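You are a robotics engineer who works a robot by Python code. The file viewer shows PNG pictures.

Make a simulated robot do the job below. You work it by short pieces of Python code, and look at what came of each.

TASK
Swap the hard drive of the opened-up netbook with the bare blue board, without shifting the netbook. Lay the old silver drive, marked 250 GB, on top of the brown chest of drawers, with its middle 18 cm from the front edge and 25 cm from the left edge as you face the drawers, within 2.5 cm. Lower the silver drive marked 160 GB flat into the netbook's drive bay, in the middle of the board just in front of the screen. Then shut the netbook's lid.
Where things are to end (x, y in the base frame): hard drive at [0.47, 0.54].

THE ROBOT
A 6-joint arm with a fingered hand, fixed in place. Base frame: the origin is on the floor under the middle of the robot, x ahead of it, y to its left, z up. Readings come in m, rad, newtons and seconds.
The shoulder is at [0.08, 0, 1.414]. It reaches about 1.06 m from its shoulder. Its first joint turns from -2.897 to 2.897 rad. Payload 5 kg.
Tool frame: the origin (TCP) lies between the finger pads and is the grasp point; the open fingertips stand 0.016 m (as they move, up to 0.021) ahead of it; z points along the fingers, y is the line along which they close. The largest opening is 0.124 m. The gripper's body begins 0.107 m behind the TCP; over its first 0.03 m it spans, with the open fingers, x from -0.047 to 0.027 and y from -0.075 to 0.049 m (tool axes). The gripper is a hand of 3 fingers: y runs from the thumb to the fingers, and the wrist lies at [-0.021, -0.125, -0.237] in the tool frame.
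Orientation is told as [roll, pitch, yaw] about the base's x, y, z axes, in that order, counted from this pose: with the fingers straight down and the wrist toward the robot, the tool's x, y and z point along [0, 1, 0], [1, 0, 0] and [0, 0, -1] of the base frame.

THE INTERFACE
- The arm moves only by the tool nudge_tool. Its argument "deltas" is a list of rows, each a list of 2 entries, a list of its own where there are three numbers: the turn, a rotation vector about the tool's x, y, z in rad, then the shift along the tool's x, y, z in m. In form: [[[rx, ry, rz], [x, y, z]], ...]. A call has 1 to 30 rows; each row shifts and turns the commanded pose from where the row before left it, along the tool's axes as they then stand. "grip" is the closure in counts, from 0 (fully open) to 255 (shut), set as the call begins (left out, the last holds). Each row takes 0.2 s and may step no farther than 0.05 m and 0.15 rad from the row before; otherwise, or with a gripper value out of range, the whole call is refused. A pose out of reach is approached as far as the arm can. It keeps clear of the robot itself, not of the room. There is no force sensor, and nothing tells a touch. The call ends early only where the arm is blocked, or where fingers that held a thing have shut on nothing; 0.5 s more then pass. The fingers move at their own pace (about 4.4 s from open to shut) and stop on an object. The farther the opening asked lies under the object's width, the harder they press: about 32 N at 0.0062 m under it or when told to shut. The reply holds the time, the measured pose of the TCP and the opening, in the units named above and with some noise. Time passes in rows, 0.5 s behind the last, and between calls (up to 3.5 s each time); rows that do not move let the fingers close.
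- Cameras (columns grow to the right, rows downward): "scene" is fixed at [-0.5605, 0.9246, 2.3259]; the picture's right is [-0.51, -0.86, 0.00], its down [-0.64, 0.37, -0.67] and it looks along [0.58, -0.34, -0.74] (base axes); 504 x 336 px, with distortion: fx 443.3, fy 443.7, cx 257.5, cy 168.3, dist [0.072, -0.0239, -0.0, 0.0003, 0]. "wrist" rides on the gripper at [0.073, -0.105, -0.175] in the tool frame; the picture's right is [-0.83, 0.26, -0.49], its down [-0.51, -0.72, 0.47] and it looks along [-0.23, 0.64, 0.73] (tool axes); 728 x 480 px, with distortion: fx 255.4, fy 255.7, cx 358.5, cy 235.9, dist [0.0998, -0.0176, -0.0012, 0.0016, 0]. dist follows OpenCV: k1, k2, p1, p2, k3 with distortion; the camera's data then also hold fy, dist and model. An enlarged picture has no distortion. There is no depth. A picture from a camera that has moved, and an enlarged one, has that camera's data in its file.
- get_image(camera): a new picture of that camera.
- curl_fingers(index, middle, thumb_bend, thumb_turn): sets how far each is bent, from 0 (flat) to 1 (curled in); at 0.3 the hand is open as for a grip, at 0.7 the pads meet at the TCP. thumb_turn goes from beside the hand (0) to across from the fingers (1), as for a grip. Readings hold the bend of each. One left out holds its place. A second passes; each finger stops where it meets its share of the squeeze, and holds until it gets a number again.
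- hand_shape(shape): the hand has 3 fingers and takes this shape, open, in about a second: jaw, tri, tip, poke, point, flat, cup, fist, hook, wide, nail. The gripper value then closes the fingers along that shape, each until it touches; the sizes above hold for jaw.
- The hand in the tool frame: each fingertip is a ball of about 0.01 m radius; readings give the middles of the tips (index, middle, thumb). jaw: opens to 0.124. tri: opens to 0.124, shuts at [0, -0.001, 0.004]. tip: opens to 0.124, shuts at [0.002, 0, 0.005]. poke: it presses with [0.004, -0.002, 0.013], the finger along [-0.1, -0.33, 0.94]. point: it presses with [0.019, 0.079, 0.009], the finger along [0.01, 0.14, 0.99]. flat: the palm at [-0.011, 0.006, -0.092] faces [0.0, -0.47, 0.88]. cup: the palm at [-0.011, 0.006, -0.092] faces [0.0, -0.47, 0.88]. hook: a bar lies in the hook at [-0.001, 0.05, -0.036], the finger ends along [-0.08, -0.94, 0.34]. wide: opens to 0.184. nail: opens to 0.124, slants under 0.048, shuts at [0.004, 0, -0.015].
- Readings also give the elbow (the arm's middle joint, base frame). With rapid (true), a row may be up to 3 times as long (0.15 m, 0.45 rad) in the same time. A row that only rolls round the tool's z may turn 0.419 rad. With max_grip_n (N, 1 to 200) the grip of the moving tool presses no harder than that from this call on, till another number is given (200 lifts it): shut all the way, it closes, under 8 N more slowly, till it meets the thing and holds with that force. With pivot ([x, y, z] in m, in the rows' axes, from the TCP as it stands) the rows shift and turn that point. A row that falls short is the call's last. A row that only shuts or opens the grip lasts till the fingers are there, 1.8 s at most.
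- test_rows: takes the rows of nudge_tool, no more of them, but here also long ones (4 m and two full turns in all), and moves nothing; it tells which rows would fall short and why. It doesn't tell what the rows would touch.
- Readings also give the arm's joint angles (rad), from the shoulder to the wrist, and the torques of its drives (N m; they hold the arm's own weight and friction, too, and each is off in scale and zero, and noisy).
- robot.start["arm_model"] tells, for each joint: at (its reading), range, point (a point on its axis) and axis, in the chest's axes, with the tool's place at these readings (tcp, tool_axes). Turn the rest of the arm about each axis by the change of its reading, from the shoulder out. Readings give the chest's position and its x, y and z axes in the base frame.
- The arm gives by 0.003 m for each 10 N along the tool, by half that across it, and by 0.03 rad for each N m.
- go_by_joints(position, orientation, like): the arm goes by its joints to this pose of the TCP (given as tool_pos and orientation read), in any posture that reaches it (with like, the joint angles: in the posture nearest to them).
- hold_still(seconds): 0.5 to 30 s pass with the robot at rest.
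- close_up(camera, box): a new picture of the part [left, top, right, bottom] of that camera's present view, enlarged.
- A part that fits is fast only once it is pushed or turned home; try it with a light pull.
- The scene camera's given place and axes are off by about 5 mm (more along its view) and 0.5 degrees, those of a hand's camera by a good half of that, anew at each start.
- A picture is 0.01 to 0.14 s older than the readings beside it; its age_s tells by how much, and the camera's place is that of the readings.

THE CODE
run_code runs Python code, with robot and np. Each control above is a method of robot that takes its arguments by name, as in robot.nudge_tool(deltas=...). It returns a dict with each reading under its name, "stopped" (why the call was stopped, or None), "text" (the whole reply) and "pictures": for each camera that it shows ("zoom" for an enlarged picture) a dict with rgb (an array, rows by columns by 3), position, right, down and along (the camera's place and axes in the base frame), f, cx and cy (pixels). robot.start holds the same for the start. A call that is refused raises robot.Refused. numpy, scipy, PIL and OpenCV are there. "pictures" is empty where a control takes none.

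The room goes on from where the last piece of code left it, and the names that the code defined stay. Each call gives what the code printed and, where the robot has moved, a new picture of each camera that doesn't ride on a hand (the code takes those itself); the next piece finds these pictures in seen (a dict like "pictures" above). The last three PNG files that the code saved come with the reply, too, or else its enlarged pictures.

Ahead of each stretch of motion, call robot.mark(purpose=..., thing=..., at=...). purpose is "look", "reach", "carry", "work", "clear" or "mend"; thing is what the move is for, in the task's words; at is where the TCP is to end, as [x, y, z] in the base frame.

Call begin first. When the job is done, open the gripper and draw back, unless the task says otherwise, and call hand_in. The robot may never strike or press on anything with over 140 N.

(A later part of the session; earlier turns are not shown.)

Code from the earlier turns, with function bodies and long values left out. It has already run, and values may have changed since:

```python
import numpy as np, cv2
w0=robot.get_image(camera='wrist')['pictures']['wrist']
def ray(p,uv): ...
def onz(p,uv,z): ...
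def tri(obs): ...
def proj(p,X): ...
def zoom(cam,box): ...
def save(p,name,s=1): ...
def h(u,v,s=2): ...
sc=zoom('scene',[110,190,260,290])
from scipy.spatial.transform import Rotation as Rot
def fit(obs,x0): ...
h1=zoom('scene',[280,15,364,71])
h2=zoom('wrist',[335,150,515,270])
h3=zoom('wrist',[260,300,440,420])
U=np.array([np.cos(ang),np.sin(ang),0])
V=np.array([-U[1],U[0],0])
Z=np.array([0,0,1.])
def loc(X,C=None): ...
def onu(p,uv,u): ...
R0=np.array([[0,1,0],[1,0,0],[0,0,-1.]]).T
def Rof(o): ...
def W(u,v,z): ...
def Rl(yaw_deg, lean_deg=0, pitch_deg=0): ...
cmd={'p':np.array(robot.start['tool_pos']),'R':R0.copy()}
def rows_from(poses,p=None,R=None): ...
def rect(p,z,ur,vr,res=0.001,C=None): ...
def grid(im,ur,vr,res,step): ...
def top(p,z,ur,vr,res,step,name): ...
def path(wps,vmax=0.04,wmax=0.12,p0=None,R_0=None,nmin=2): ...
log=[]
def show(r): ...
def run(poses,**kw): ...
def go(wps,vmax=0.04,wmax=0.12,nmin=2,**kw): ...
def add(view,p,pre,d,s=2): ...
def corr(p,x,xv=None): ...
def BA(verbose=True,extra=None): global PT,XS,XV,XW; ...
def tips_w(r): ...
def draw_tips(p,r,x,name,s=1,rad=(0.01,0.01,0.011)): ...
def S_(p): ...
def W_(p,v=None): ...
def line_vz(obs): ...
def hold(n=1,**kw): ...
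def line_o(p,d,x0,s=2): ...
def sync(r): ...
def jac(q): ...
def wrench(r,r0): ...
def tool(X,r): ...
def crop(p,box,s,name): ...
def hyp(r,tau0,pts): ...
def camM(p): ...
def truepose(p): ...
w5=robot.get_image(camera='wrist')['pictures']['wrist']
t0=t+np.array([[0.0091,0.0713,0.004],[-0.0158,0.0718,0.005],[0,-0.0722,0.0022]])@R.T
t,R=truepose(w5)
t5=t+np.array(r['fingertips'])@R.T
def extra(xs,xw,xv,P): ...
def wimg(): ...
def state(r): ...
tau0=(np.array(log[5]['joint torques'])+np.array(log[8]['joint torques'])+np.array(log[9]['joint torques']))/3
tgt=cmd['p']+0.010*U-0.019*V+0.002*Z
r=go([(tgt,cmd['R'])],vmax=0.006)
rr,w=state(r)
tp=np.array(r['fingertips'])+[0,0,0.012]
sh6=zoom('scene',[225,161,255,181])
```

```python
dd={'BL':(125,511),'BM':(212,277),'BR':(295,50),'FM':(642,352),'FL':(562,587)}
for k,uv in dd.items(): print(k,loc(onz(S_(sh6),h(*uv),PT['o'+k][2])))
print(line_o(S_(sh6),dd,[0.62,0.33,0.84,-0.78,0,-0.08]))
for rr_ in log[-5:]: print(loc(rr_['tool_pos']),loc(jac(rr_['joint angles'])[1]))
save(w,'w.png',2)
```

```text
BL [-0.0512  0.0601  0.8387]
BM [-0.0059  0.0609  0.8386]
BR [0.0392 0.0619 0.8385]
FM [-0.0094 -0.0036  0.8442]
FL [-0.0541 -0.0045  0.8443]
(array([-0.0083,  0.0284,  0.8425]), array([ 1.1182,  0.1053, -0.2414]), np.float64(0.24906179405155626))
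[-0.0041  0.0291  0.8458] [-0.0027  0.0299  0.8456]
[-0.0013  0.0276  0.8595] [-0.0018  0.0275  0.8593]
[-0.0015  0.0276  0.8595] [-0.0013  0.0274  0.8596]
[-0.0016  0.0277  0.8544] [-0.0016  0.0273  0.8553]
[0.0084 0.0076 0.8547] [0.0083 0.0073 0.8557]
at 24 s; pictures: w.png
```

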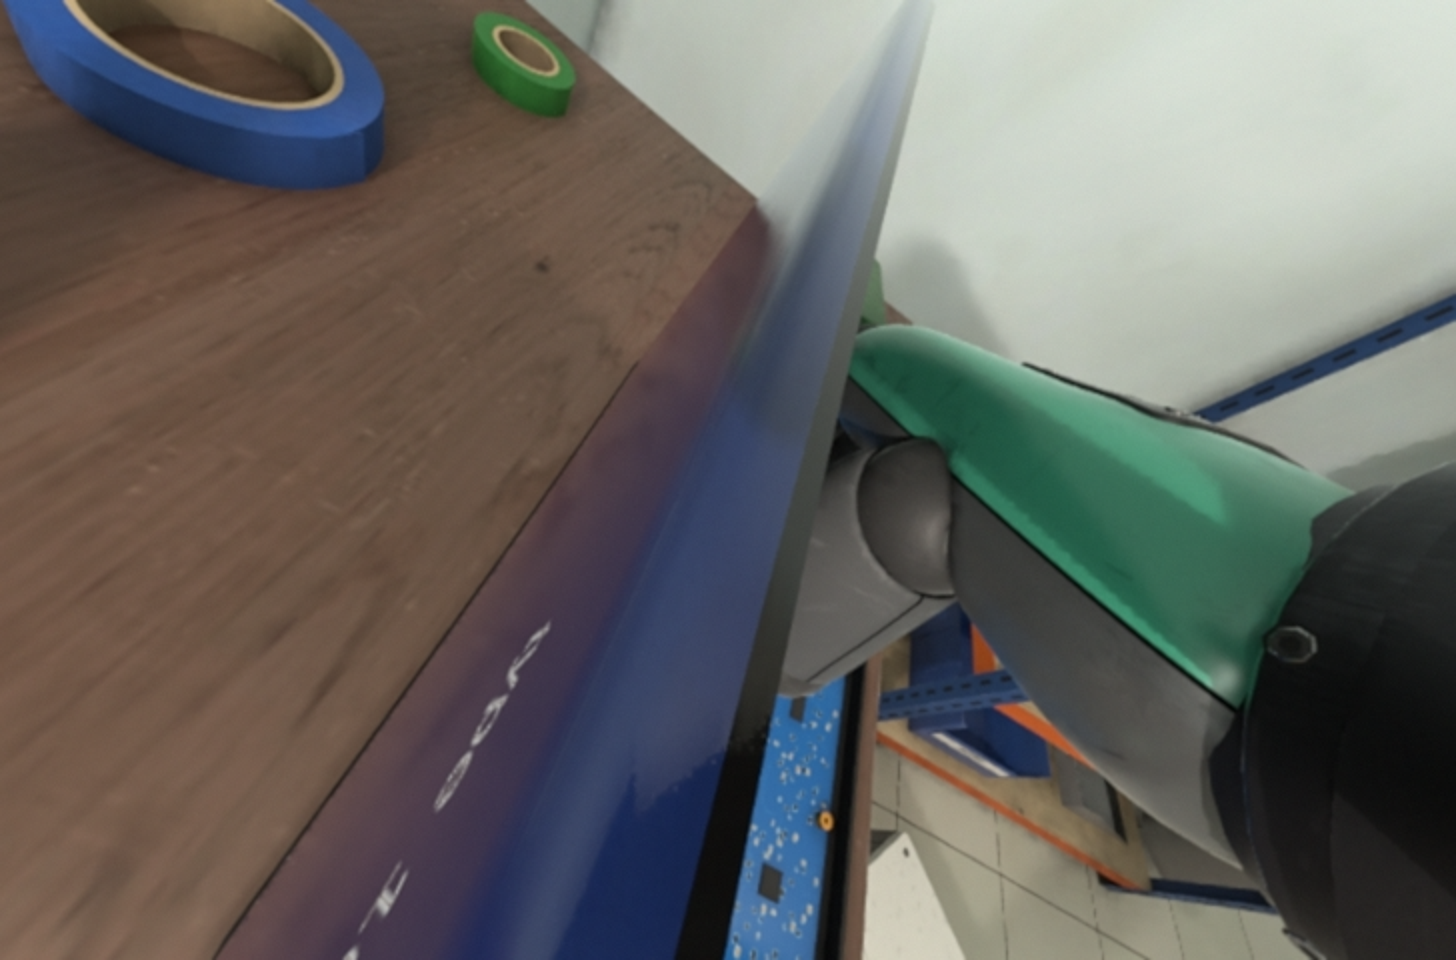

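```python
tmp=zoom('scene',[225,163,252,181]); print('at first touch',line_o(S_(tmp),{'BL':(170,489),'BM':(257,255),'FM':(686,314),'FL':(604,550)},[0.62,0.33,0.84,-0.78,0,-0.08]))
p=cmd['p'].copy(); R=cmd['R']
tgt=p+0.010*U-0.003*Z
robot.mark(purpose='mend',thing='old silver drive, 250 GB',at=tgt.tolist())
r=run([(p-0.002*Z,R),(p-0.003*Z+0.001*U,R),(p-0.003*Z+0.004*U,R),(p-0.003*Z+0.007*U,R),(tgt,R)])
rr,w=state(r)
tauB=np.array([-0.2,23.6,-0.67,8.75,-1.4,0.6,0.08])
tp=np.array(r['fingertips'])+[0,0,0.01]
print(hyp(r,tauB,[tp[2]]),hyp(r,tauB,[tp[1]]),hyp(r,tauB,[tp[0]]),wrench(r,{'joint torques':tauB}))
sh6=zoom('scene',[225,161,255,181]); draw_tips(sh6,rr,XS,'a.png',2)
```

```text
at first touch (array([-0.0089,  0.0285,  0.843 ]), array([ 0.8849,  0.0134, -3.5088]), np.float64(0.11062667114128999))
t 25.2 stopped None loc [0.0174 0.009  0.8553] err mm [-0.625  -0.3487  2.3393] rot err [ 0.0061  0.0035 -0.0011] open 0.0161 [0.66, 0.65, 0.64, 1.0]
 tips tool [[0.0088, 0.0164, 0.0048], [-0.0164, 0.0164, 0.0054], [0.0009, -0.0186, 0.0028]] 
 tips loc [[0.0336, 0.0182, 0.8505], [0.0342, -0.007, 0.8498], [-0.0012, 0.0094, 0.8526]] 
 q [-0.703, 0.426, 0.0, 1.363, -0.639, -1.679, 1.351] tau [0.74, 18.59, -0.65, 5.8, -1.23, 0.64, 0.1]
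 true [0.0172 0.0099 0.8555] err [-0.7936  0.5902  2.5447] tips [[0.0334, 0.0192, 0.8506], [0.0341, -0.006, 0.85], [-0.0014, 0.0103, 0.8528]]
(array([-2.5, -1. ,  8.7]), 9.3) (array([-3.1, -0.4,  8.2]), 20.6) (array([-3.2, -1.2,  8.4]), 24.7) (array([-1.5983,  1.0899,  8.2743]), array([-0.5346,  0.4723, -0.2035]))
at 25 s; pictures: scene, a.png
```

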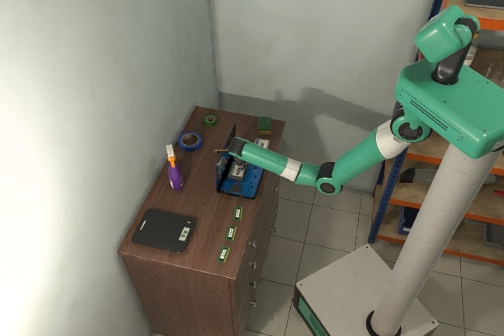

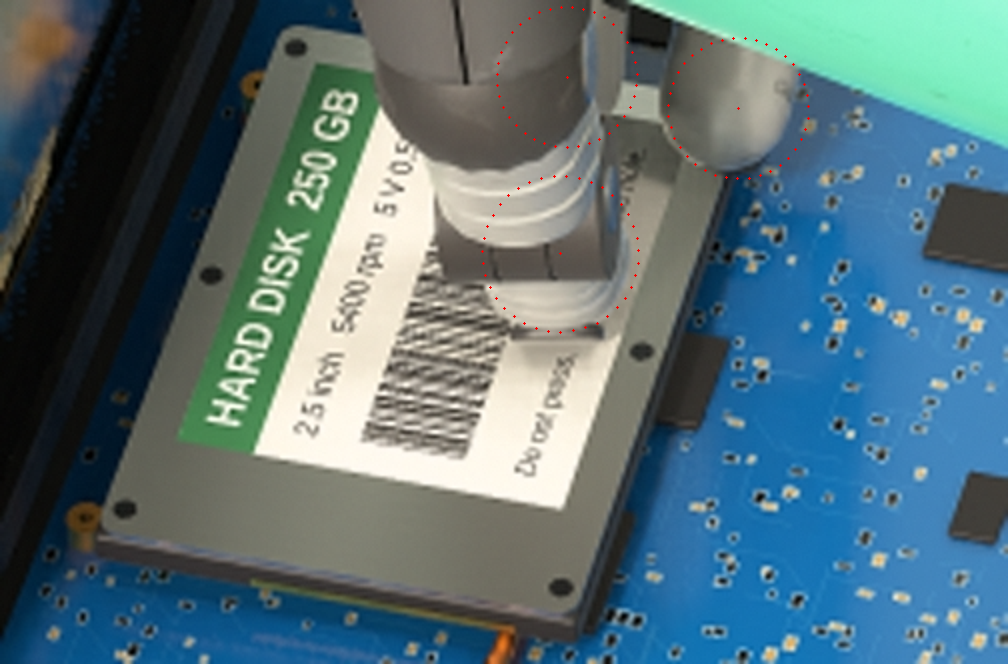

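```python
R=cmd['R']
robot.mark(purpose='mend',thing='old silver drive, 250 GB',at=W(0.035,0.02,0.854).tolist())
r=go([(W(0.022,0.013,0.858),R,0.003),(W(0.033,0.019,0.858),R,0.0012),(W(0.035,0.020,0.8535),R,0.002)],grip=26)
rr,w=state(r)
tp=np.array(r['fingertips'])+[0,0,0.01]
tauC=np.array([0.2,24.2,-0.67,9.05,-1.35,0.6,0.08])
print(hyp(r,tauC,[tp[2]]),loc(jac(r['joint angles'])[1]))
sh6=zoom('scene',[225,161,255,181]); draw_tips(sh6,rr,XS,'a.png',2)
```

```text
t 29.0 stopped None loc [0.0341 0.0189 0.853 ] err mm [-0.9397 -1.0856 -0.5   ] rot err [ 0.0021 -0.0015  0.0009] open 0.1125 [0.34, 0.34, 0.33, 0.98]
 tips tool [[0.0077, 0.0652, 0.0047], [-0.0161, 0.0648, 0.0053], [0.0, -0.0677, 0.0038]] 
 tips loc [[0.0991, 0.0282, 0.8483], [0.0992, 0.0044, 0.8477], [-0.0336, 0.0173, 0.8492]] 
 q [-0.677, 0.456, 0.0, 1.309, -0.642, -1.648, 1.346] tau [0.4, 23.17, -0.36, 8.84, -1.22, 0.62, 0.06]
 true [0.0331 0.0193 0.8533] err [-1.8979 -0.7097 -0.215 ] tips [[0.0981, 0.0287, 0.8486], [0.0983, 0.0049, 0.848], [-0.0346, 0.0175, 0.8495]]
(array([-0. , -0.1,  1.5]), 3.9) [0.0349 0.0178 0.8537]
at 29 s; pictures: scene, a.png
```

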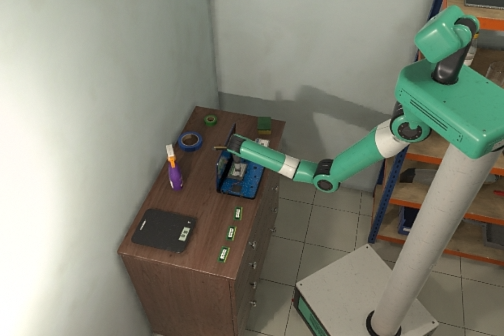

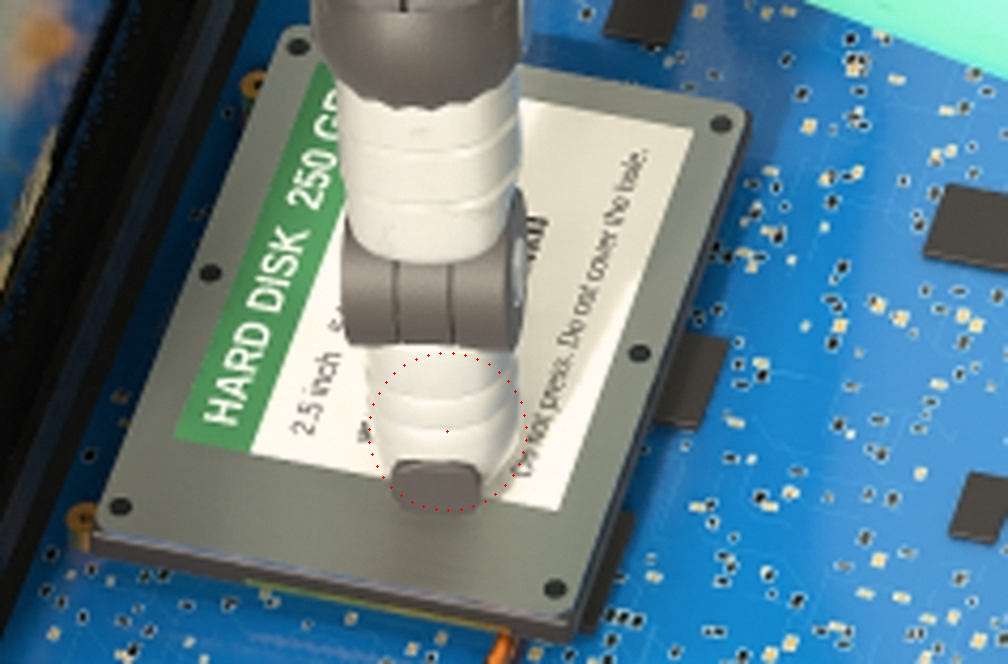

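```python
dd={'BL':(120,506),'BM':(210,273),'BR':(298,47),'FR':(721,124),'FM':(639,353),'FL':(555,588)}
print(line_o(S_(sh6),dd,[0.62,0.33,0.84,-0.78,0,-0.08]))
p=cmd['p'].copy(); R=cmd['R']
tgt=p+0.009*U-0.0022*Z
robot.mark(purpose='mend',thing='old silver drive, 250 GB',at=tgt.tolist())
r=run([(p-0.0015*Z,R),(p-0.0022*Z+0.001*U,R),(p-0.0022*Z+0.004*U,R),(p-0.0022*Z+0.007*U,R),(tgt,R)])
rr,w=state(r)
tp=np.array(r['fingertips'])+[0,0,0.01]
print(hyp(r,tauC,[tp[2]]),hyp(r,tauC,[tp[2],tp[1]]),loc(jac(r['joint angles'])[1]))
sh6=zoom('scene',[225,161,255,181]); draw_tips(sh6,rr,XS,'a.png',2)
```

```text
(array([-0.0079,  0.0288,  0.8422]), array([ 0.3662,  0.0547, -0.0564]), np.float64(0.1399338760800788))
t 30.4 stopped None loc [0.0441 0.0197 0.8509] err mm [ 0.1038 -0.2686 -0.4   ] rot err [ 0.0061  0.0015 -0.0001] open 0.11 [0.34, 0.34, 0.35, 0.98]
 tips tool [[0.0077, 0.0652, 0.0047], [-0.0161, 0.0648, 0.0053], [-0.0011, -0.0667, 0.0026]] 
 tips loc [[0.1091, 0.0291, 0.8459], [0.1093, 0.0053, 0.8453], [-0.0226, 0.0169, 0.8486]] 
 q [-0.66, 0.459, 0.0, 1.3, -0.634, -1.632, 1.335] tau [0.79, 22.04, -0.98, 7.98, -1.37, 0.48, 0.0]
 true [0.0438 0.0196 0.8522] err [-0.169  -0.3729  0.8632] tips [[0.1088, 0.0291, 0.8472], [0.109, 0.0053, 0.8466], [-0.0228, 0.0167, 0.8498]]
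(array([-0.7,  0.4,  3. ]), 1.3) (array([-0.4,  0.5,  2.6, -0.5, -0.2,  0.5]), 0.9) [0.0437 0.0184 0.8515]
at 30 s; pictures: scene, a.png
```

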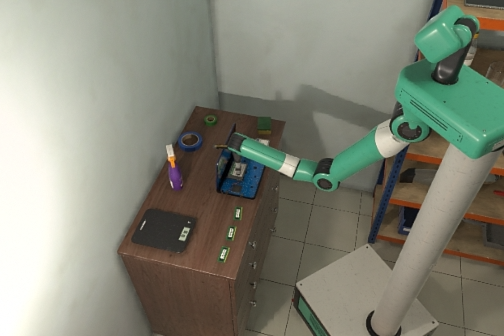

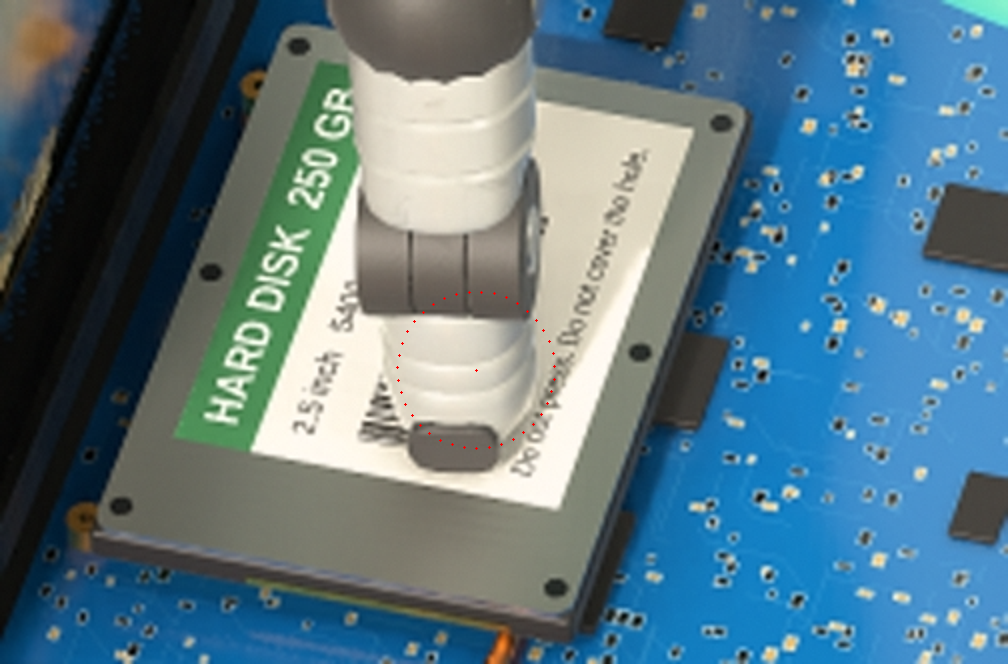

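```python
YO=-44.82+0.4
robot.mark(purpose='mend',thing='old silver drive, 250 GB',at=W(-0.007,0.037,0.842).tolist())
r=go([(W(0.038,0.022,0.861),Rl(YO,1),0.008),(W(-0.007,0.037,0.862),Rl(YO,5),0.018)])
r=robot.hand_shape(shape='tip'); log.append(r); show(r)
rr,w=state(r)
sh6=zoom('scene',[219,156,264,186]); draw_tips(sh6,rr,XS,'a.png',2)
```

```text
t 32.2 stopped None loc [-0.0065  0.0366  0.8607] err mm [ 0.4572 -0.351  -1.3   ] rot err [0.0009 0.0007 0.0008] open 0.1101 [0.34, 0.34, 0.35, 0.98]
 tips tool [[0.0077, 0.0652, 0.0047], [-0.0161, 0.0648, 0.0053], [0.0003, -0.0662, 0.003]] 
 tips loc [[0.0586, 0.0451, 0.8566], [0.0583, 0.0215, 0.8539], [-0.0727, 0.0368, 0.8578]] 
 q [-0.747, 0.445, 0.0, 1.34, -0.642, -1.644, 1.457] tau [-0.12, 23.81, -0.68, 9.4, -1.29, 0.83, 0.08]
t 33.1 stopped None loc [-0.0065  0.0366  0.8606] err mm [ 0.4572 -0.351  -1.4   ] rot err [0.0029 0.0007 0.001 ] open 0.112 [0.32, 0.9, 0.34, 0.98]
 tips tool [[0.0008, 0.0653, 0.0047], [-0.0134, -0.0037, -0.0516], [-0.0002, -0.072, 0.0024]] 
 tips loc [[0.0587, 0.0383, 0.8558], [-0.01, 0.0187, 0.9108], [-0.0785, 0.0362, 0.8584]] 
 q [-0.747, 0.445, 0.0, 1.34, -0.642, -1.644, 1.456] tau [-0.15, 23.9, -0.5, 9.12, -1.32, 0.74, 0.04]
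 true [-0.0056  0.0381  0.8612] err [ 1.3615  1.1304 -0.7529] tips [[0.0596, 0.0399, 0.8565], [-0.0091, 0.0201, 0.9114], [-0.0776, 0.0376, 0.859]]
at 33 s; pictures: scene, a.png
```

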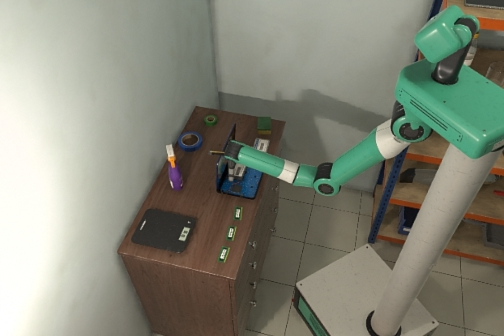

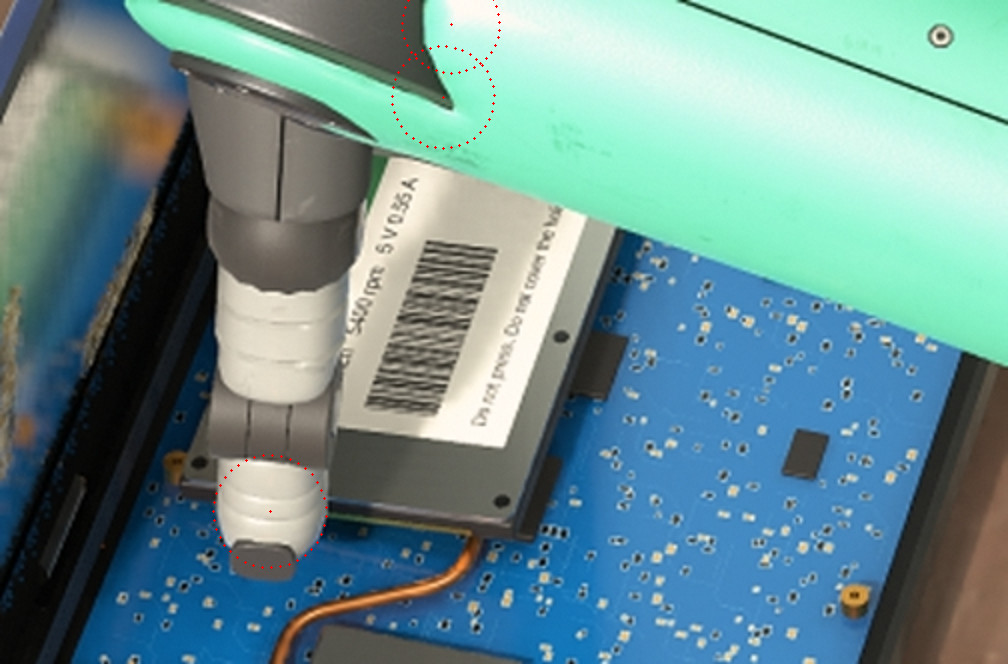

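```python
tauD=(np.array(log[-1]['joint torques'])+np.array(log[-2]['joint torques']))/2
for k,uv in (('BL',(199,463)),('FL',(501,501)),('FM',(561,337))): print(k,loc(onz(S_(sh6),h(*uv),PT['o'+k][2])))
r=go([(W(-0.007,0.037,0.8412),Rl(YO,4))],vmax=0.007,grip=18)
rr,w=state(r)
tp=np.array(r['fingertips'])+[0,0,0.01]
print(hyp(r,tauD,[tp[2]]),hyp(r,tauD,[tp[2],tp[0]]),loc(jac(r['joint angles'])[1]))
sh6=zoom('scene',[222,168,252,188]); draw_tips(sh6,rr,XS,'a.png',2)
```

```text
BL [-0.0528  0.0607  0.8387]
FL [-0.0522 -0.0019  0.8443]
FM [-0.0073 -0.0018  0.8442]
t 36.6 stopped None loc [-0.0074  0.0368  0.8419] err mm [-0.3909 -0.2069  0.7   ] rot err [-0.003   0.0012 -0.0005] open 0.1129 [0.32, 0.93, 0.34, 0.98]
 tips tool [[-0.0005, 0.0662, 0.0053], [-0.013, -0.0041, -0.0576], [0.0003, -0.0686, 0.0026]] 
 tips loc [[0.0588, 0.0372, 0.8368], [-0.0115, 0.0197, 0.8984], [-0.076, 0.0368, 0.8391]] 
 q [-0.75, 0.454, 0.0, 1.278, -0.646, -1.614, 1.482] tau [0.17, 22.44, -0.77, 8.17, -1.14, 0.54, -0.01]
 true [-0.0087  0.0372  0.8421] err [-1.7164  0.2361  0.8885] tips [[0.0575, 0.0377, 0.837], [-0.0128, 0.0201, 0.8986], [-0.0773, 0.0372, 0.8393]]
(array([-0. ,  0.5,  2.1]), 3.2) (array([-0.2,  0.4,  0.6, -0.2,  0.1,  1.3]), 0.7) [-0.0068  0.0371  0.8437]
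at 37 s; pictures: scene, a.png
```

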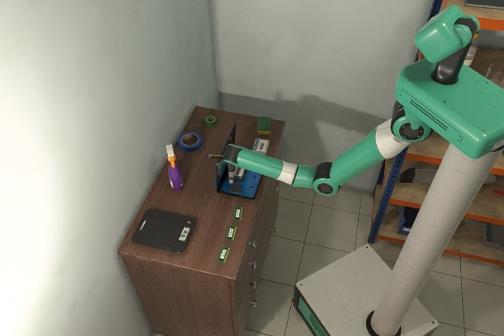

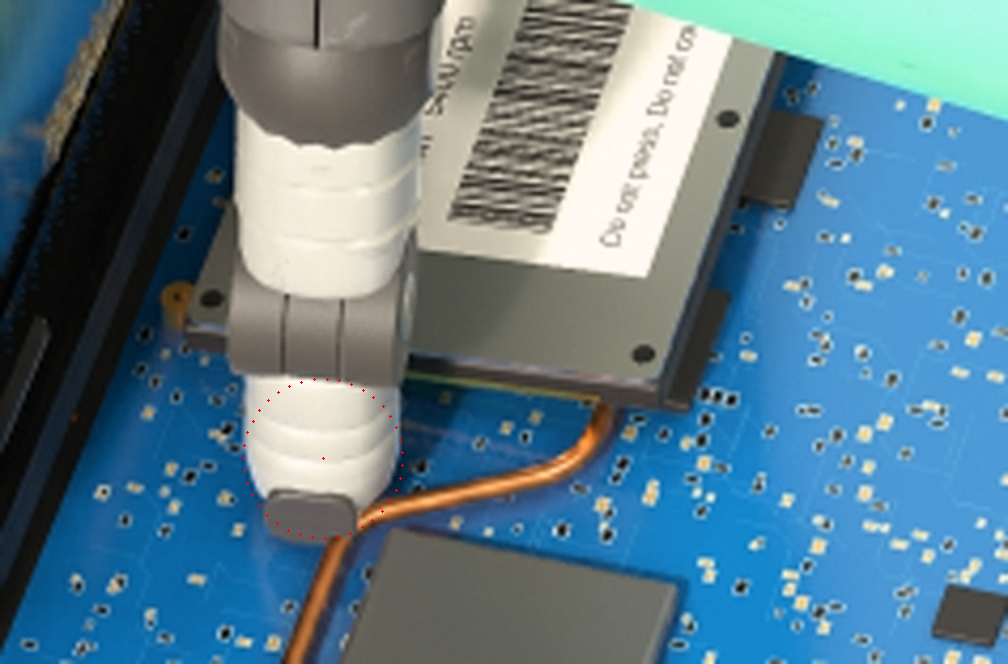

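```python
r=go([(W(-0.0065,0.0365,0.841),Rl(YO,4,-0.7))],nmin=4,grip=255,max_grip_n=12)
rr,w=state(r)
tp=np.array(r['fingertips'])+[0,0,0.01]
print(hyp(r,tauD,[tp[2]]),hyp(r,tauD,[tp[2],tp[0]]),loc(jac(r['joint angles'])[1]))
sh6=zoom('scene',[222,168,252,188]); draw_tips(sh6,rr,XS,'a.png',2)
```

```text
t 37.9 stopped None loc [-0.0065  0.0357  0.8432] err mm [-0.0459 -0.8409  2.2   ] rot err [ 0.0082 -0.0018 -0.0006] open 0.0959 [0.39, 0.95, 0.39, 0.98]
 tips tool [[-0.0001, 0.0552, 0.0053], [-0.0132, -0.0042, -0.0599], [0.0001, -0.059, 0.0041]] 
 tips loc [[0.0487, 0.0363, 0.8381], [-0.0109, 0.0184, 0.902], [-0.0655, 0.0356, 0.8389]] 
 q [-0.75, 0.454, 0.0, 1.279, -0.649, -1.618, 1.478] tau [0.41, 19.9, -0.82, 6.97, -1.22, 0.14, -0.06]
 true [-0.0074  0.0373  0.8436] err [-0.9171  0.8161  2.6084] tips [[0.0478, 0.038, 0.8386], [-0.0117, 0.0201, 0.9025], [-0.0664, 0.0373, 0.8393]]
(array([-0.8,  1.3,  5. ]), 8.9) (array([-0.2,  0.2,  5.4, -0.2,  1.4, -0.6]), 0.0) [-0.0062  0.036   0.8443]
at 38 s; pictures: scene, a.png
```

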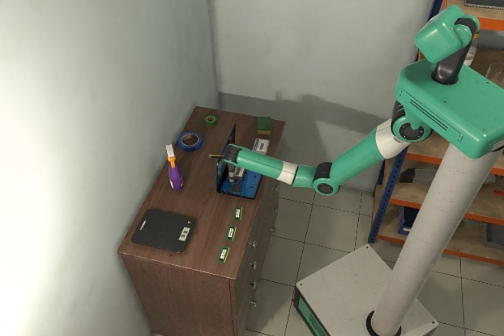

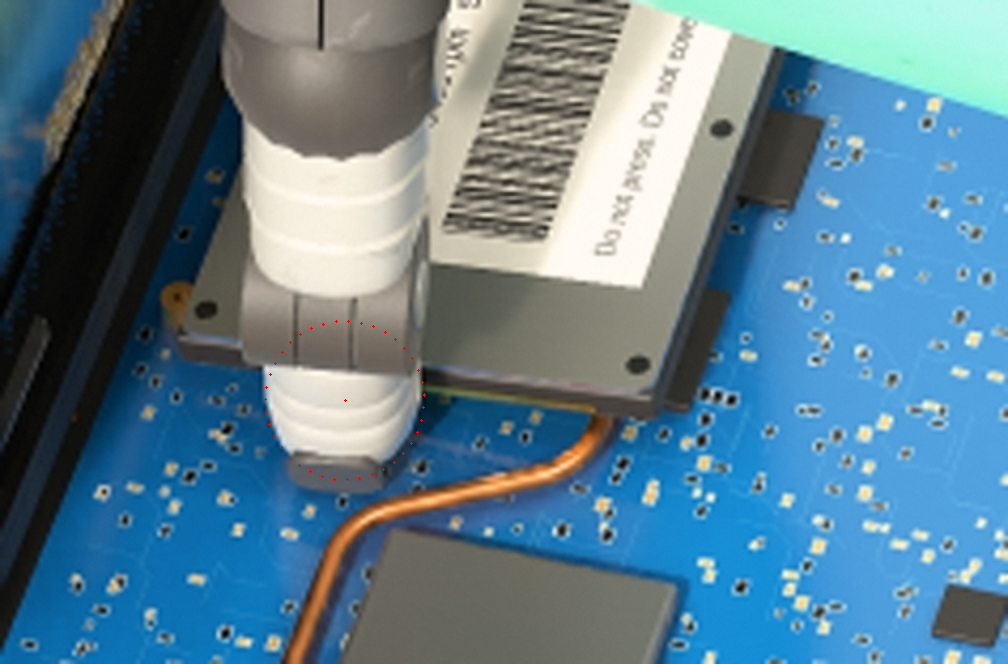

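```python
robot.mark(purpose='carry',thing='old silver drive, 250 GB',at=[0.47,0.54,0.837])
r=go([(W(-0.0065,0.036,0.850),Rl(YO,4,-0.7))],vmax=0.003)
if r['stopped']: sync(r)
rr,w=state(r)
tp=np.array(r['fingertips'])+[0,0,0.01]
print(hyp(r,tauD,[tp[2],tp[0]]))
sh6=zoom('scene',[222,166,252,186]); draw_tips(sh6,rr,XS,'a.png',2)
```

```text
t 39.6 stopped None loc [-0.0063  0.0345  0.8485] err mm [ 0.1624 -1.5437 -1.5   ] rot err [-0.0007 -0.0038 -0.0022] open 0.0943 [0.4, 1.0, 0.4, 0.99]
 tips tool [[0.0002, 0.0557, 0.0045], [-0.0128, -0.0043, -0.0711], [-0.0005, -0.0586, 0.0031]] 
 tips loc [[0.0494, 0.0354, 0.8447], [-0.0114, 0.017, 0.9185], [-0.0649, 0.0337, 0.8446]] 
 q [-0.752, 0.452, 0.0, 1.297, -0.656, -1.632, 1.468] tau [-0.35, 23.88, -0.76, 9.63, -1.49, 0.56, 0.0]
 true [-0.0074  0.0361  0.8489] err [-0.9276  0.0765 -1.1226] tips [[0.0483, 0.0371, 0.845], [-0.0123, 0.0184, 0.9189], [-0.066, 0.0353, 0.8451]]
(array([ 0.3,  0.6,  0.7,  0.3,  0.5, -2. ]), 0.3)
at 40 s; pictures: scene, a.png
```

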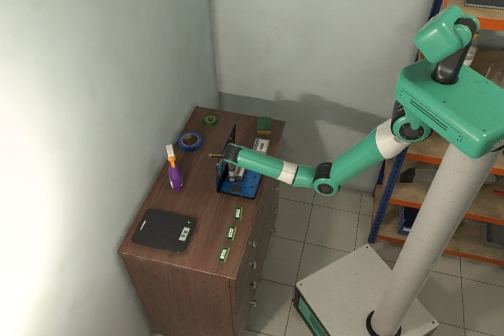

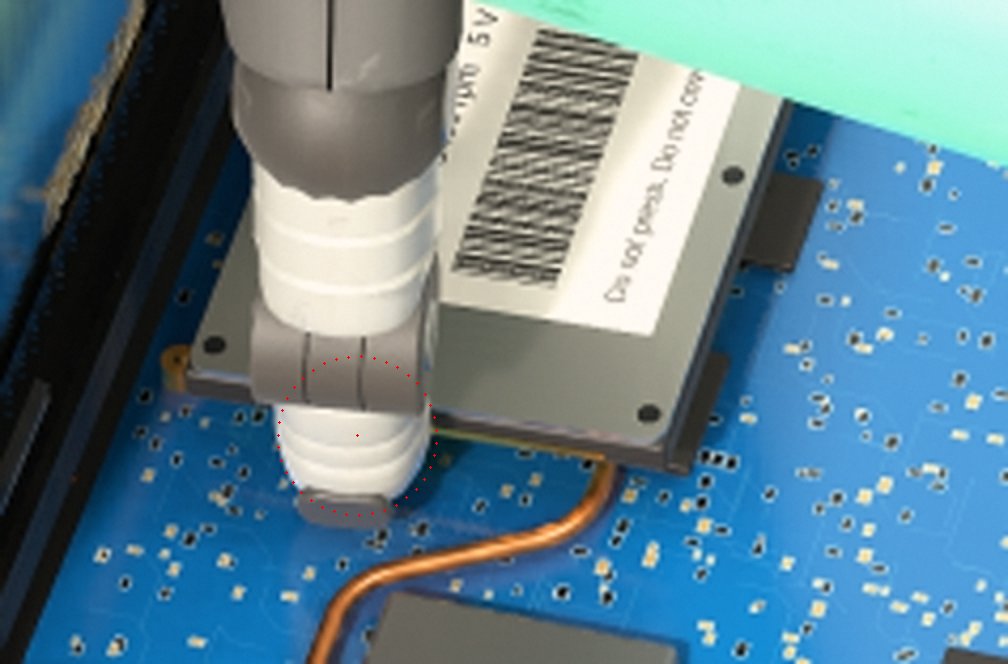

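```python
ZT=0.8218
FLc=loc(onz(S_(sc),h(836,592),ZT)); BLc=loc(onz(S_(sc),h(54,407),ZT)); print(FLc,BLc,loc(PT['cFR']))
tg=FLc[:2]+[0.25,0.18]; print('target',tg,W(*tg,0),loc([0.47,0.54,0]))
tg=(tg+loc([0.47,0.54,0])[:2])/2
tu,tv=tg[0]+0.0017,tg[1]+0.007
Rc=Rl(YO,4,-0.7)
robot.mark(purpose='carry',thing='old silver drive, 250 GB',at=W(tu,tv,0.835).tolist())
r=go([(W(-0.010,0.030,0.872),Rc,0.012),(W(-0.06,0.022,0.895),Rc,0.025),(W(-0.19,0.025,0.893),Rc,0.032),(W(tu+0.008,tv-0.012,0.872),Rc,0.025),(W(tu,tv,0.852),Rc,0.014)])
if r['stopped']: sync(r)
rr,w=state(r); save(w,'w.png',2)
sh6=zoom('scene',[170,190,245,240]); save(sh6,'a.png',2)
```

```text
[-0.5106 -0.1064  0.8218] [-0.5093  0.3703  0.8218] [ 0.386  -0.1087  0.8218]
target [-0.2606  0.0736] [0.4721 0.5447 0.    ] [-0.2588  0.0688  0.    ]
t 43.2 stopped None loc [-0.2583  0.076   0.8519] err mm [-0.2686 -2.1573 -0.1   ] rot err [-0.0007 -0.0038 -0.0022] open 0.0943 [0.4, 1.0, 0.4, 0.99]
 tips tool [[0.0002, 0.0557, 0.0045], [-0.0128, -0.0043, -0.0711], [-0.0005, -0.0586, 0.0031]] 
 tips loc [[-0.2025, 0.077, 0.8481], [-0.2634, 0.0585, 0.9219], [-0.3168, 0.0753, 0.848]] 
 q [-1.141, 0.71, 0.0, 0.862, -0.644, -1.731, 1.885] tau [0.24, 28.63, -0.48, 8.77, -1.54, -0.01, 0.04]
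 true [-0.259   0.0783  0.8532] err [-0.9743  0.0544  1.157 ] tips [[-0.2033, 0.0792, 0.8494], [-0.264, 0.0607, 0.9232], [-0.3176, 0.0775, 0.8493]]
at 43 s; pictures: scene, w.png, a.png
```

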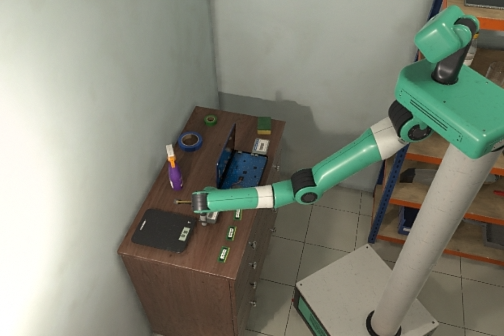

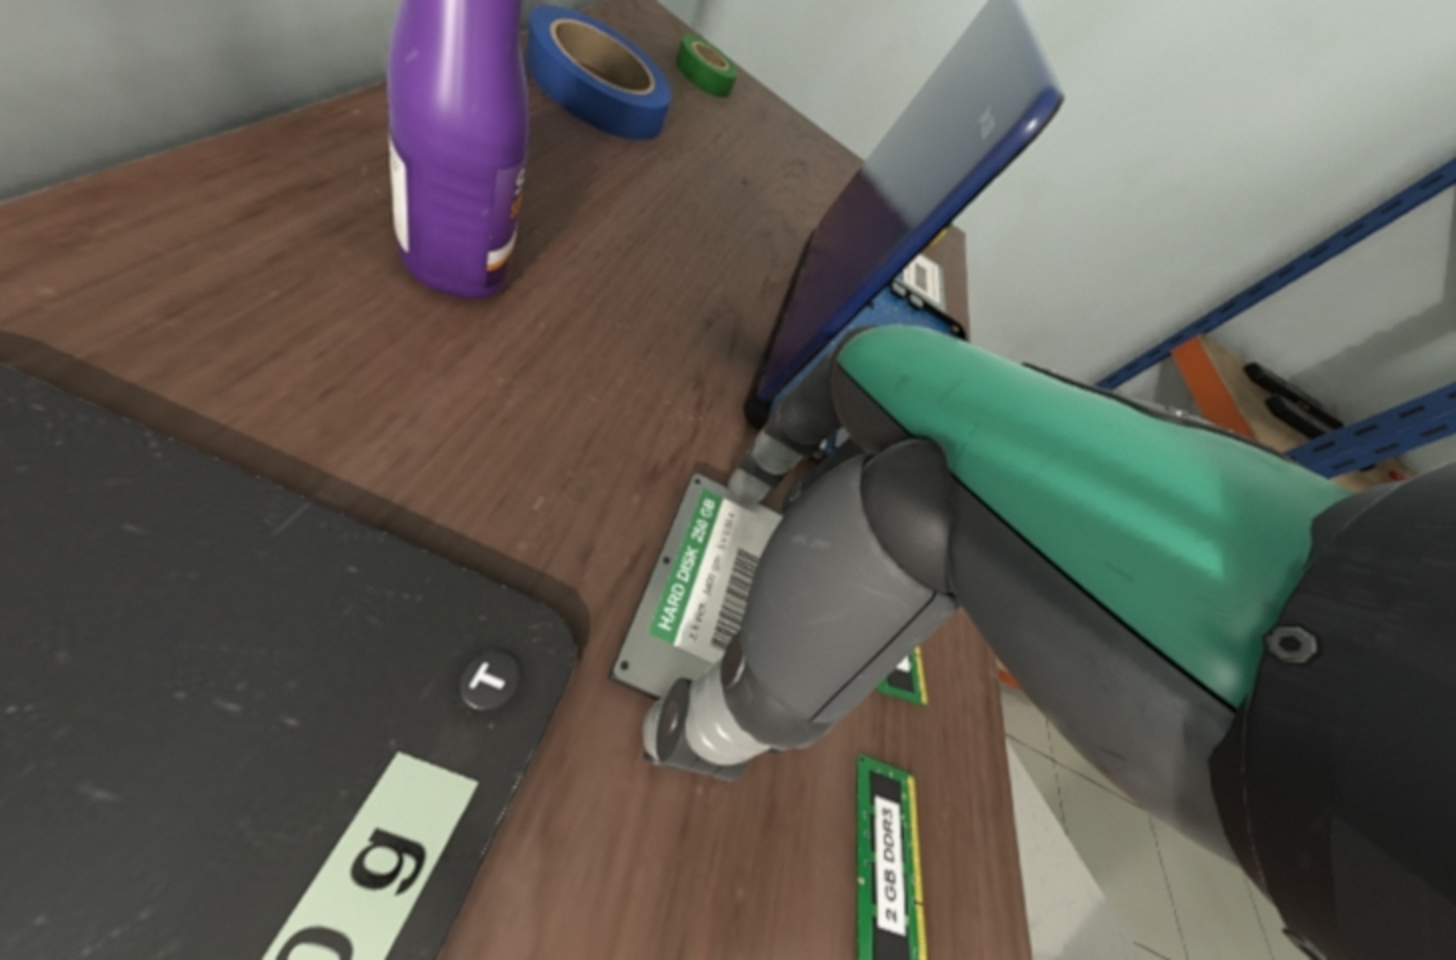

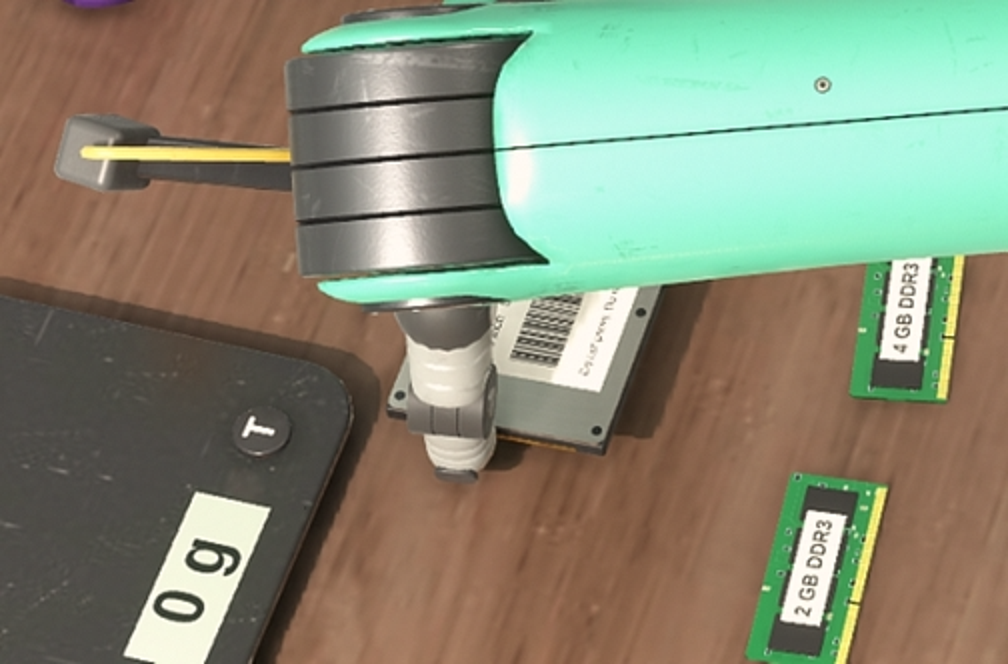

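```python
wg=zoom('wrist',[235,225,490,393]); draw_tips(wg,rr,XW,'wg.png',2)
sg=sh6; rg=rr
bay=zoom('scene',[215,148,275,188]); save(bay,'bay.png',2)
```

```text
at 43 s; pictures: wg.png, bay.png
```

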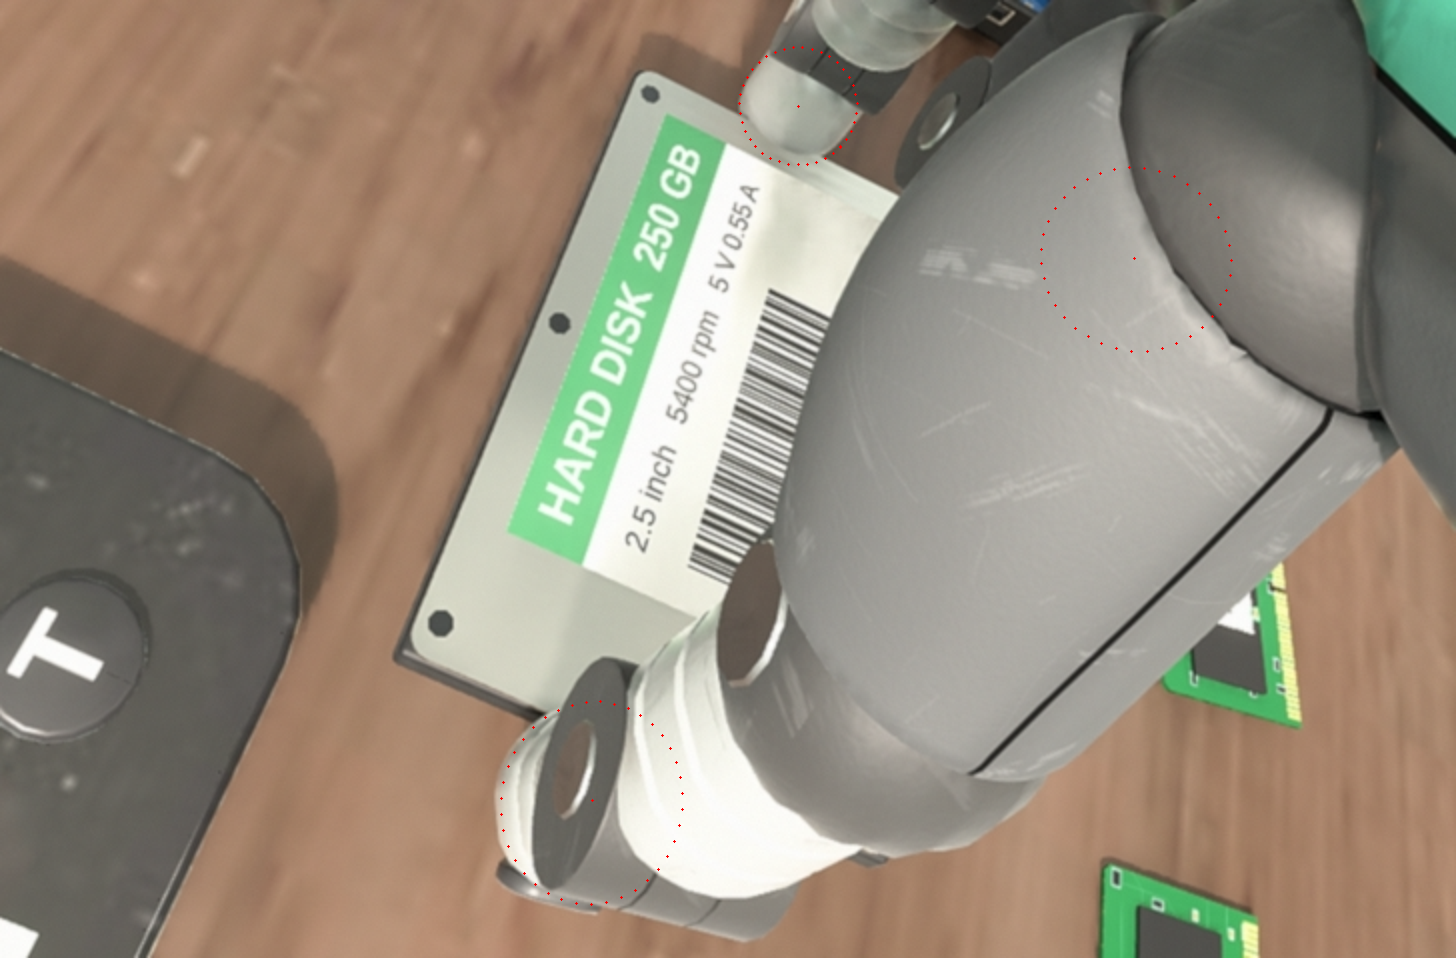

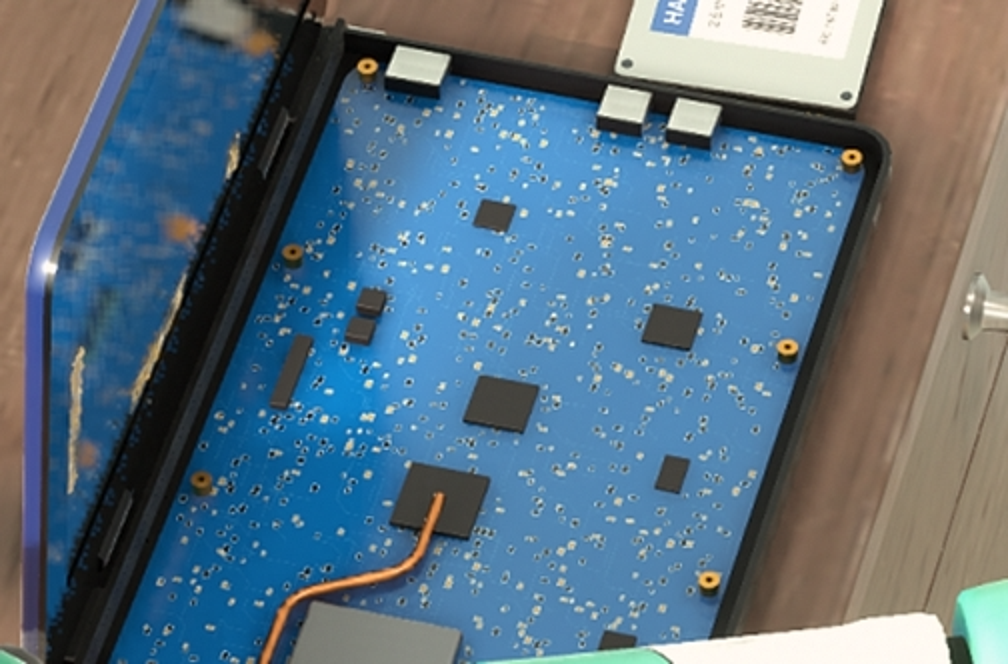

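```python
def fit2(obs,x0):
    c,e,res=fit([(p,{k:h(*v) for k,v in d.items()}) for p,d in obs],list(x0)+[-0.78,0,0]); return loc(c),e+[44.82,0,0],res
c,e,res=fit2([(W_(wg),{'BL':(441,623),'BM':(560,323),'BR':(650,94)}),(S_(sg),{'BL':(400,395),'FL':(596,430),'FM':(640,312)})],W(-0.26,0.07,0.85)); print(c,e,res)
tauE=np.array(log[-1]['joint torques'])
r=go([(W(tu,tv,0.8335),Rl(YO,5,0))],vmax=0.008)
rr,w=state(r)
tp=np.array(r['fingertips'])+[0,0,0.01]
print(hyp(r,tauE,[tp[2],tp[0]]),loc(jac(r['joint angles'])[1]))
wg2=zoom('wrist',[235,225,490,393]); save(wg2,'wg.png',1)
sh6=zoom('scene',[190,208,226,232]); save(sh6,'a.png',2)
```

```text
[-0.2599  0.0714  0.8478] [ 0.6043 -1.0076 -1.6804] 0.813107124174735
t 44.4 stopped None loc [-0.2579  0.0774  0.8352] err mm [ 0.0892 -0.8149  1.7   ] rot err [-0.0032 -0.0013  0.0025] open 0.0942 [0.4, 1.0, 0.4, 0.99]
 tips tool [[0.0002, 0.0557, 0.0045], [-0.0128, -0.0043, -0.0711], [-0.0005, -0.0586, 0.0031]] 
 tips loc [[-0.2022, 0.0782, 0.8309], [-0.2624, 0.0585, 0.9049], [-0.3165, 0.0769, 0.8319]] 
 q [-1.14, 0.703, 0.0, 0.829, -0.637, -1.679, 1.922] tau [-0.51, 26.95, -0.4, 7.94, -1.18, 0.08, 0.07]
 true [-0.2584  0.0788  0.835 ] err [-0.3431  0.5685  1.5316] tips [[-0.2027, 0.0797, 0.8307], [-0.2627, 0.0597, 0.9047], [-0.317, 0.0782, 0.8318]]
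(array([ 0.7, -1.3,  4.4,  0.7,  0.9, -1.3]), 0.4) [-0.2587  0.0777  0.8348]
at 44 s; pictures: scene, wg.png, a.png
```

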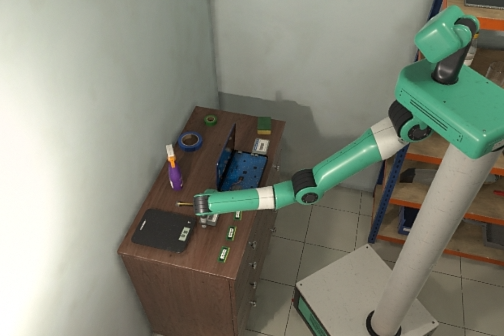

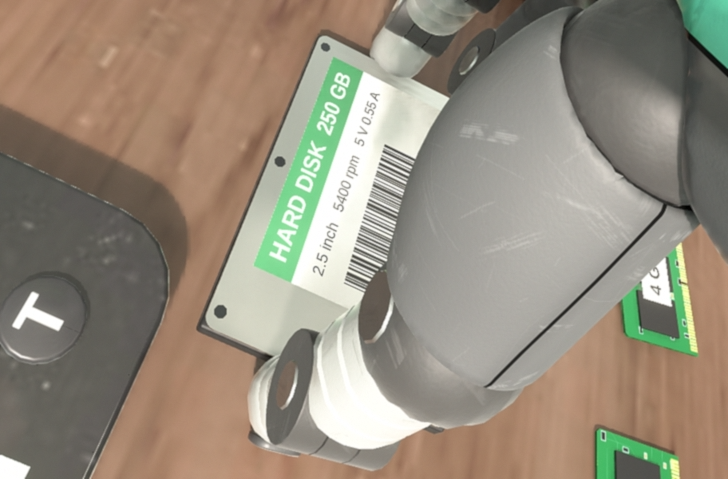

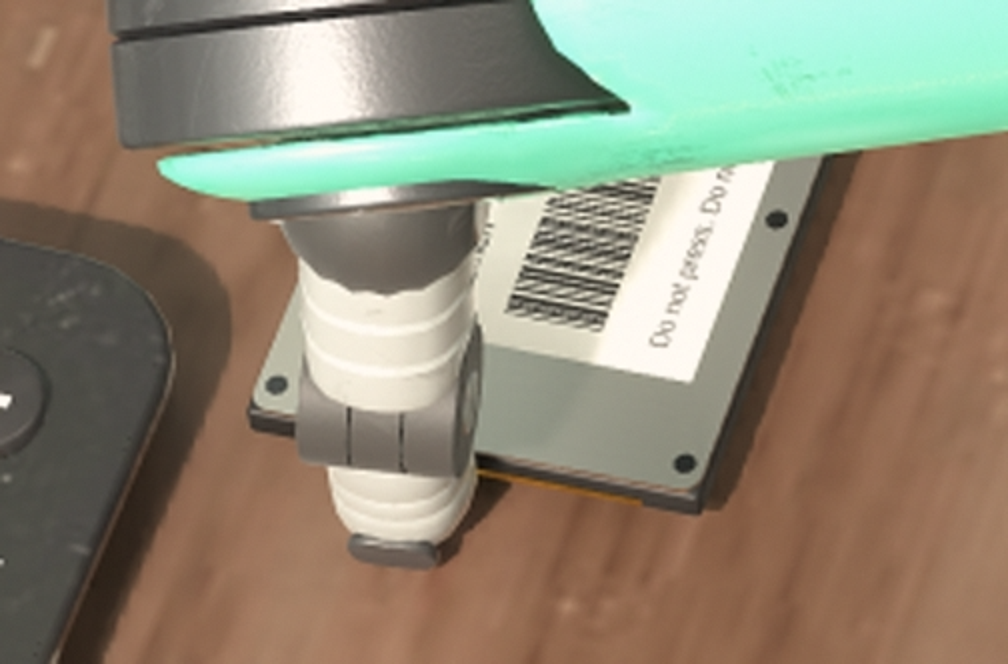

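```python
YN=-44.82+2.7
t_=robot.test_rows(deltas=rows_from([(W(-0.235,0.02,0.885),Rl(YO,7)),(W(0.15,0.015,0.88),Rl(YN,17)),(W(0.181,0.02,0.837),Rl(YN,17)),(W(0.184,-0.055,0.837),Rl(YN,17)),(W(0.184,-0.113,0.83),Rl(YN,5))])); print(t_['text'])
robot.mark(purpose='clear',thing='old silver drive, 250 GB',at=W(tu,tv,0.85).tolist())
p=cmd['p'].copy(); R=cmd['R']
r=run([(p+0.0005*Z,R),(p+0.001*Z,R),(p+0.001*Z,R),(p+0.002*Z,R),(p+0.008*Z,R),(p+0.019*Z-0.002*V,R)],grip=24)
wo=zoom('wrist',[235,235,490,403]); save(wo,'wo.png',1)
robot.mark(purpose='reach',thing='silver drive marked 160 GB',at=W(0.181,0.02,0.838).tolist())
r=go([(W(-0.24,0.022,0.885),Rl(YO,7),0.03),(W(-0.05,0.0,0.9),Rl(YO,12),0.04),(W(0.15,0.014,0.885),Rl(YN,17),0.04),(W(0.181,0.02,0.856),Rl(YN,17),0.022)],grip=128)
rr,w=state(r); save(w,'w.png',2); tauF=np.array(r['joint torques'])
so1=zoom('scene',[110,190,260,290]); save(so1,'so1.png',2)
```

```text
every row is in reach
fingertips at the last pose, as now bent (base frame): [[0.696, 0.061, 0.824], [0.64, 0.086, 0.899], [0.612, 0.137, 0.827]]
t 47.1 stopped None loc [-0.2577  0.0741  0.8521] err mm [ 0.3618 -2.0685 -0.4   ] rot err [-0.0021 -0.0023  0.0006] open 0.1105 [0.33, 0.93, 0.35, 0.98]
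 tips tool [[0.0004, 0.0654, 0.0044], [-0.0135, -0.0044, -0.057], [0.0002, -0.0678, 0.003]] 
 tips loc [[-0.1923, 0.0753, 0.8479], [-0.2621, 0.0558, 0.9077], [-0.3255, 0.0742, 0.849]] 
 q [-1.14, 0.684, 0.0, 0.915, -0.642, -1.731, 1.881] tau [0.03, 28.46, -0.53, 8.06, -1.45, 0.1, 0.06]
t 50.6 stopped None loc [0.1823 0.0173 0.8564] err mm [ 1.2656 -2.6826  0.4   ] rot err [ 0.0035 -0.0037 -0.0012] open 0.0619 [0.49, 0.93, 0.5, 1.0]
 tips tool [[-0.0005, 0.0397, 0.005], [-0.0135, -0.0044, -0.057], [-0.0002, -0.0415, 0.0044]] 
 tips loc [[0.2219, 0.0202, 0.8513], [0.1795, -0.0122, 0.9071], [0.1408, 0.0164, 0.8523]] 
 q [-0.387, 0.374, 0.0, 1.403, -0.48, -1.262, 1.246] tau [-0.44, 22.17, -0.8, 9.87, -1.01, 1.4, 0.07]
 true [0.181  0.0202 0.856 ] err [-0.0171  0.2149 -0.0355] tips [[0.2206, 0.0232, 0.851], [0.1782, -0.0094, 0.9066], [0.1395, 0.0192, 0.8518]]
at 51 s; pictures: scene, wo.png, w.png, so1.png
```

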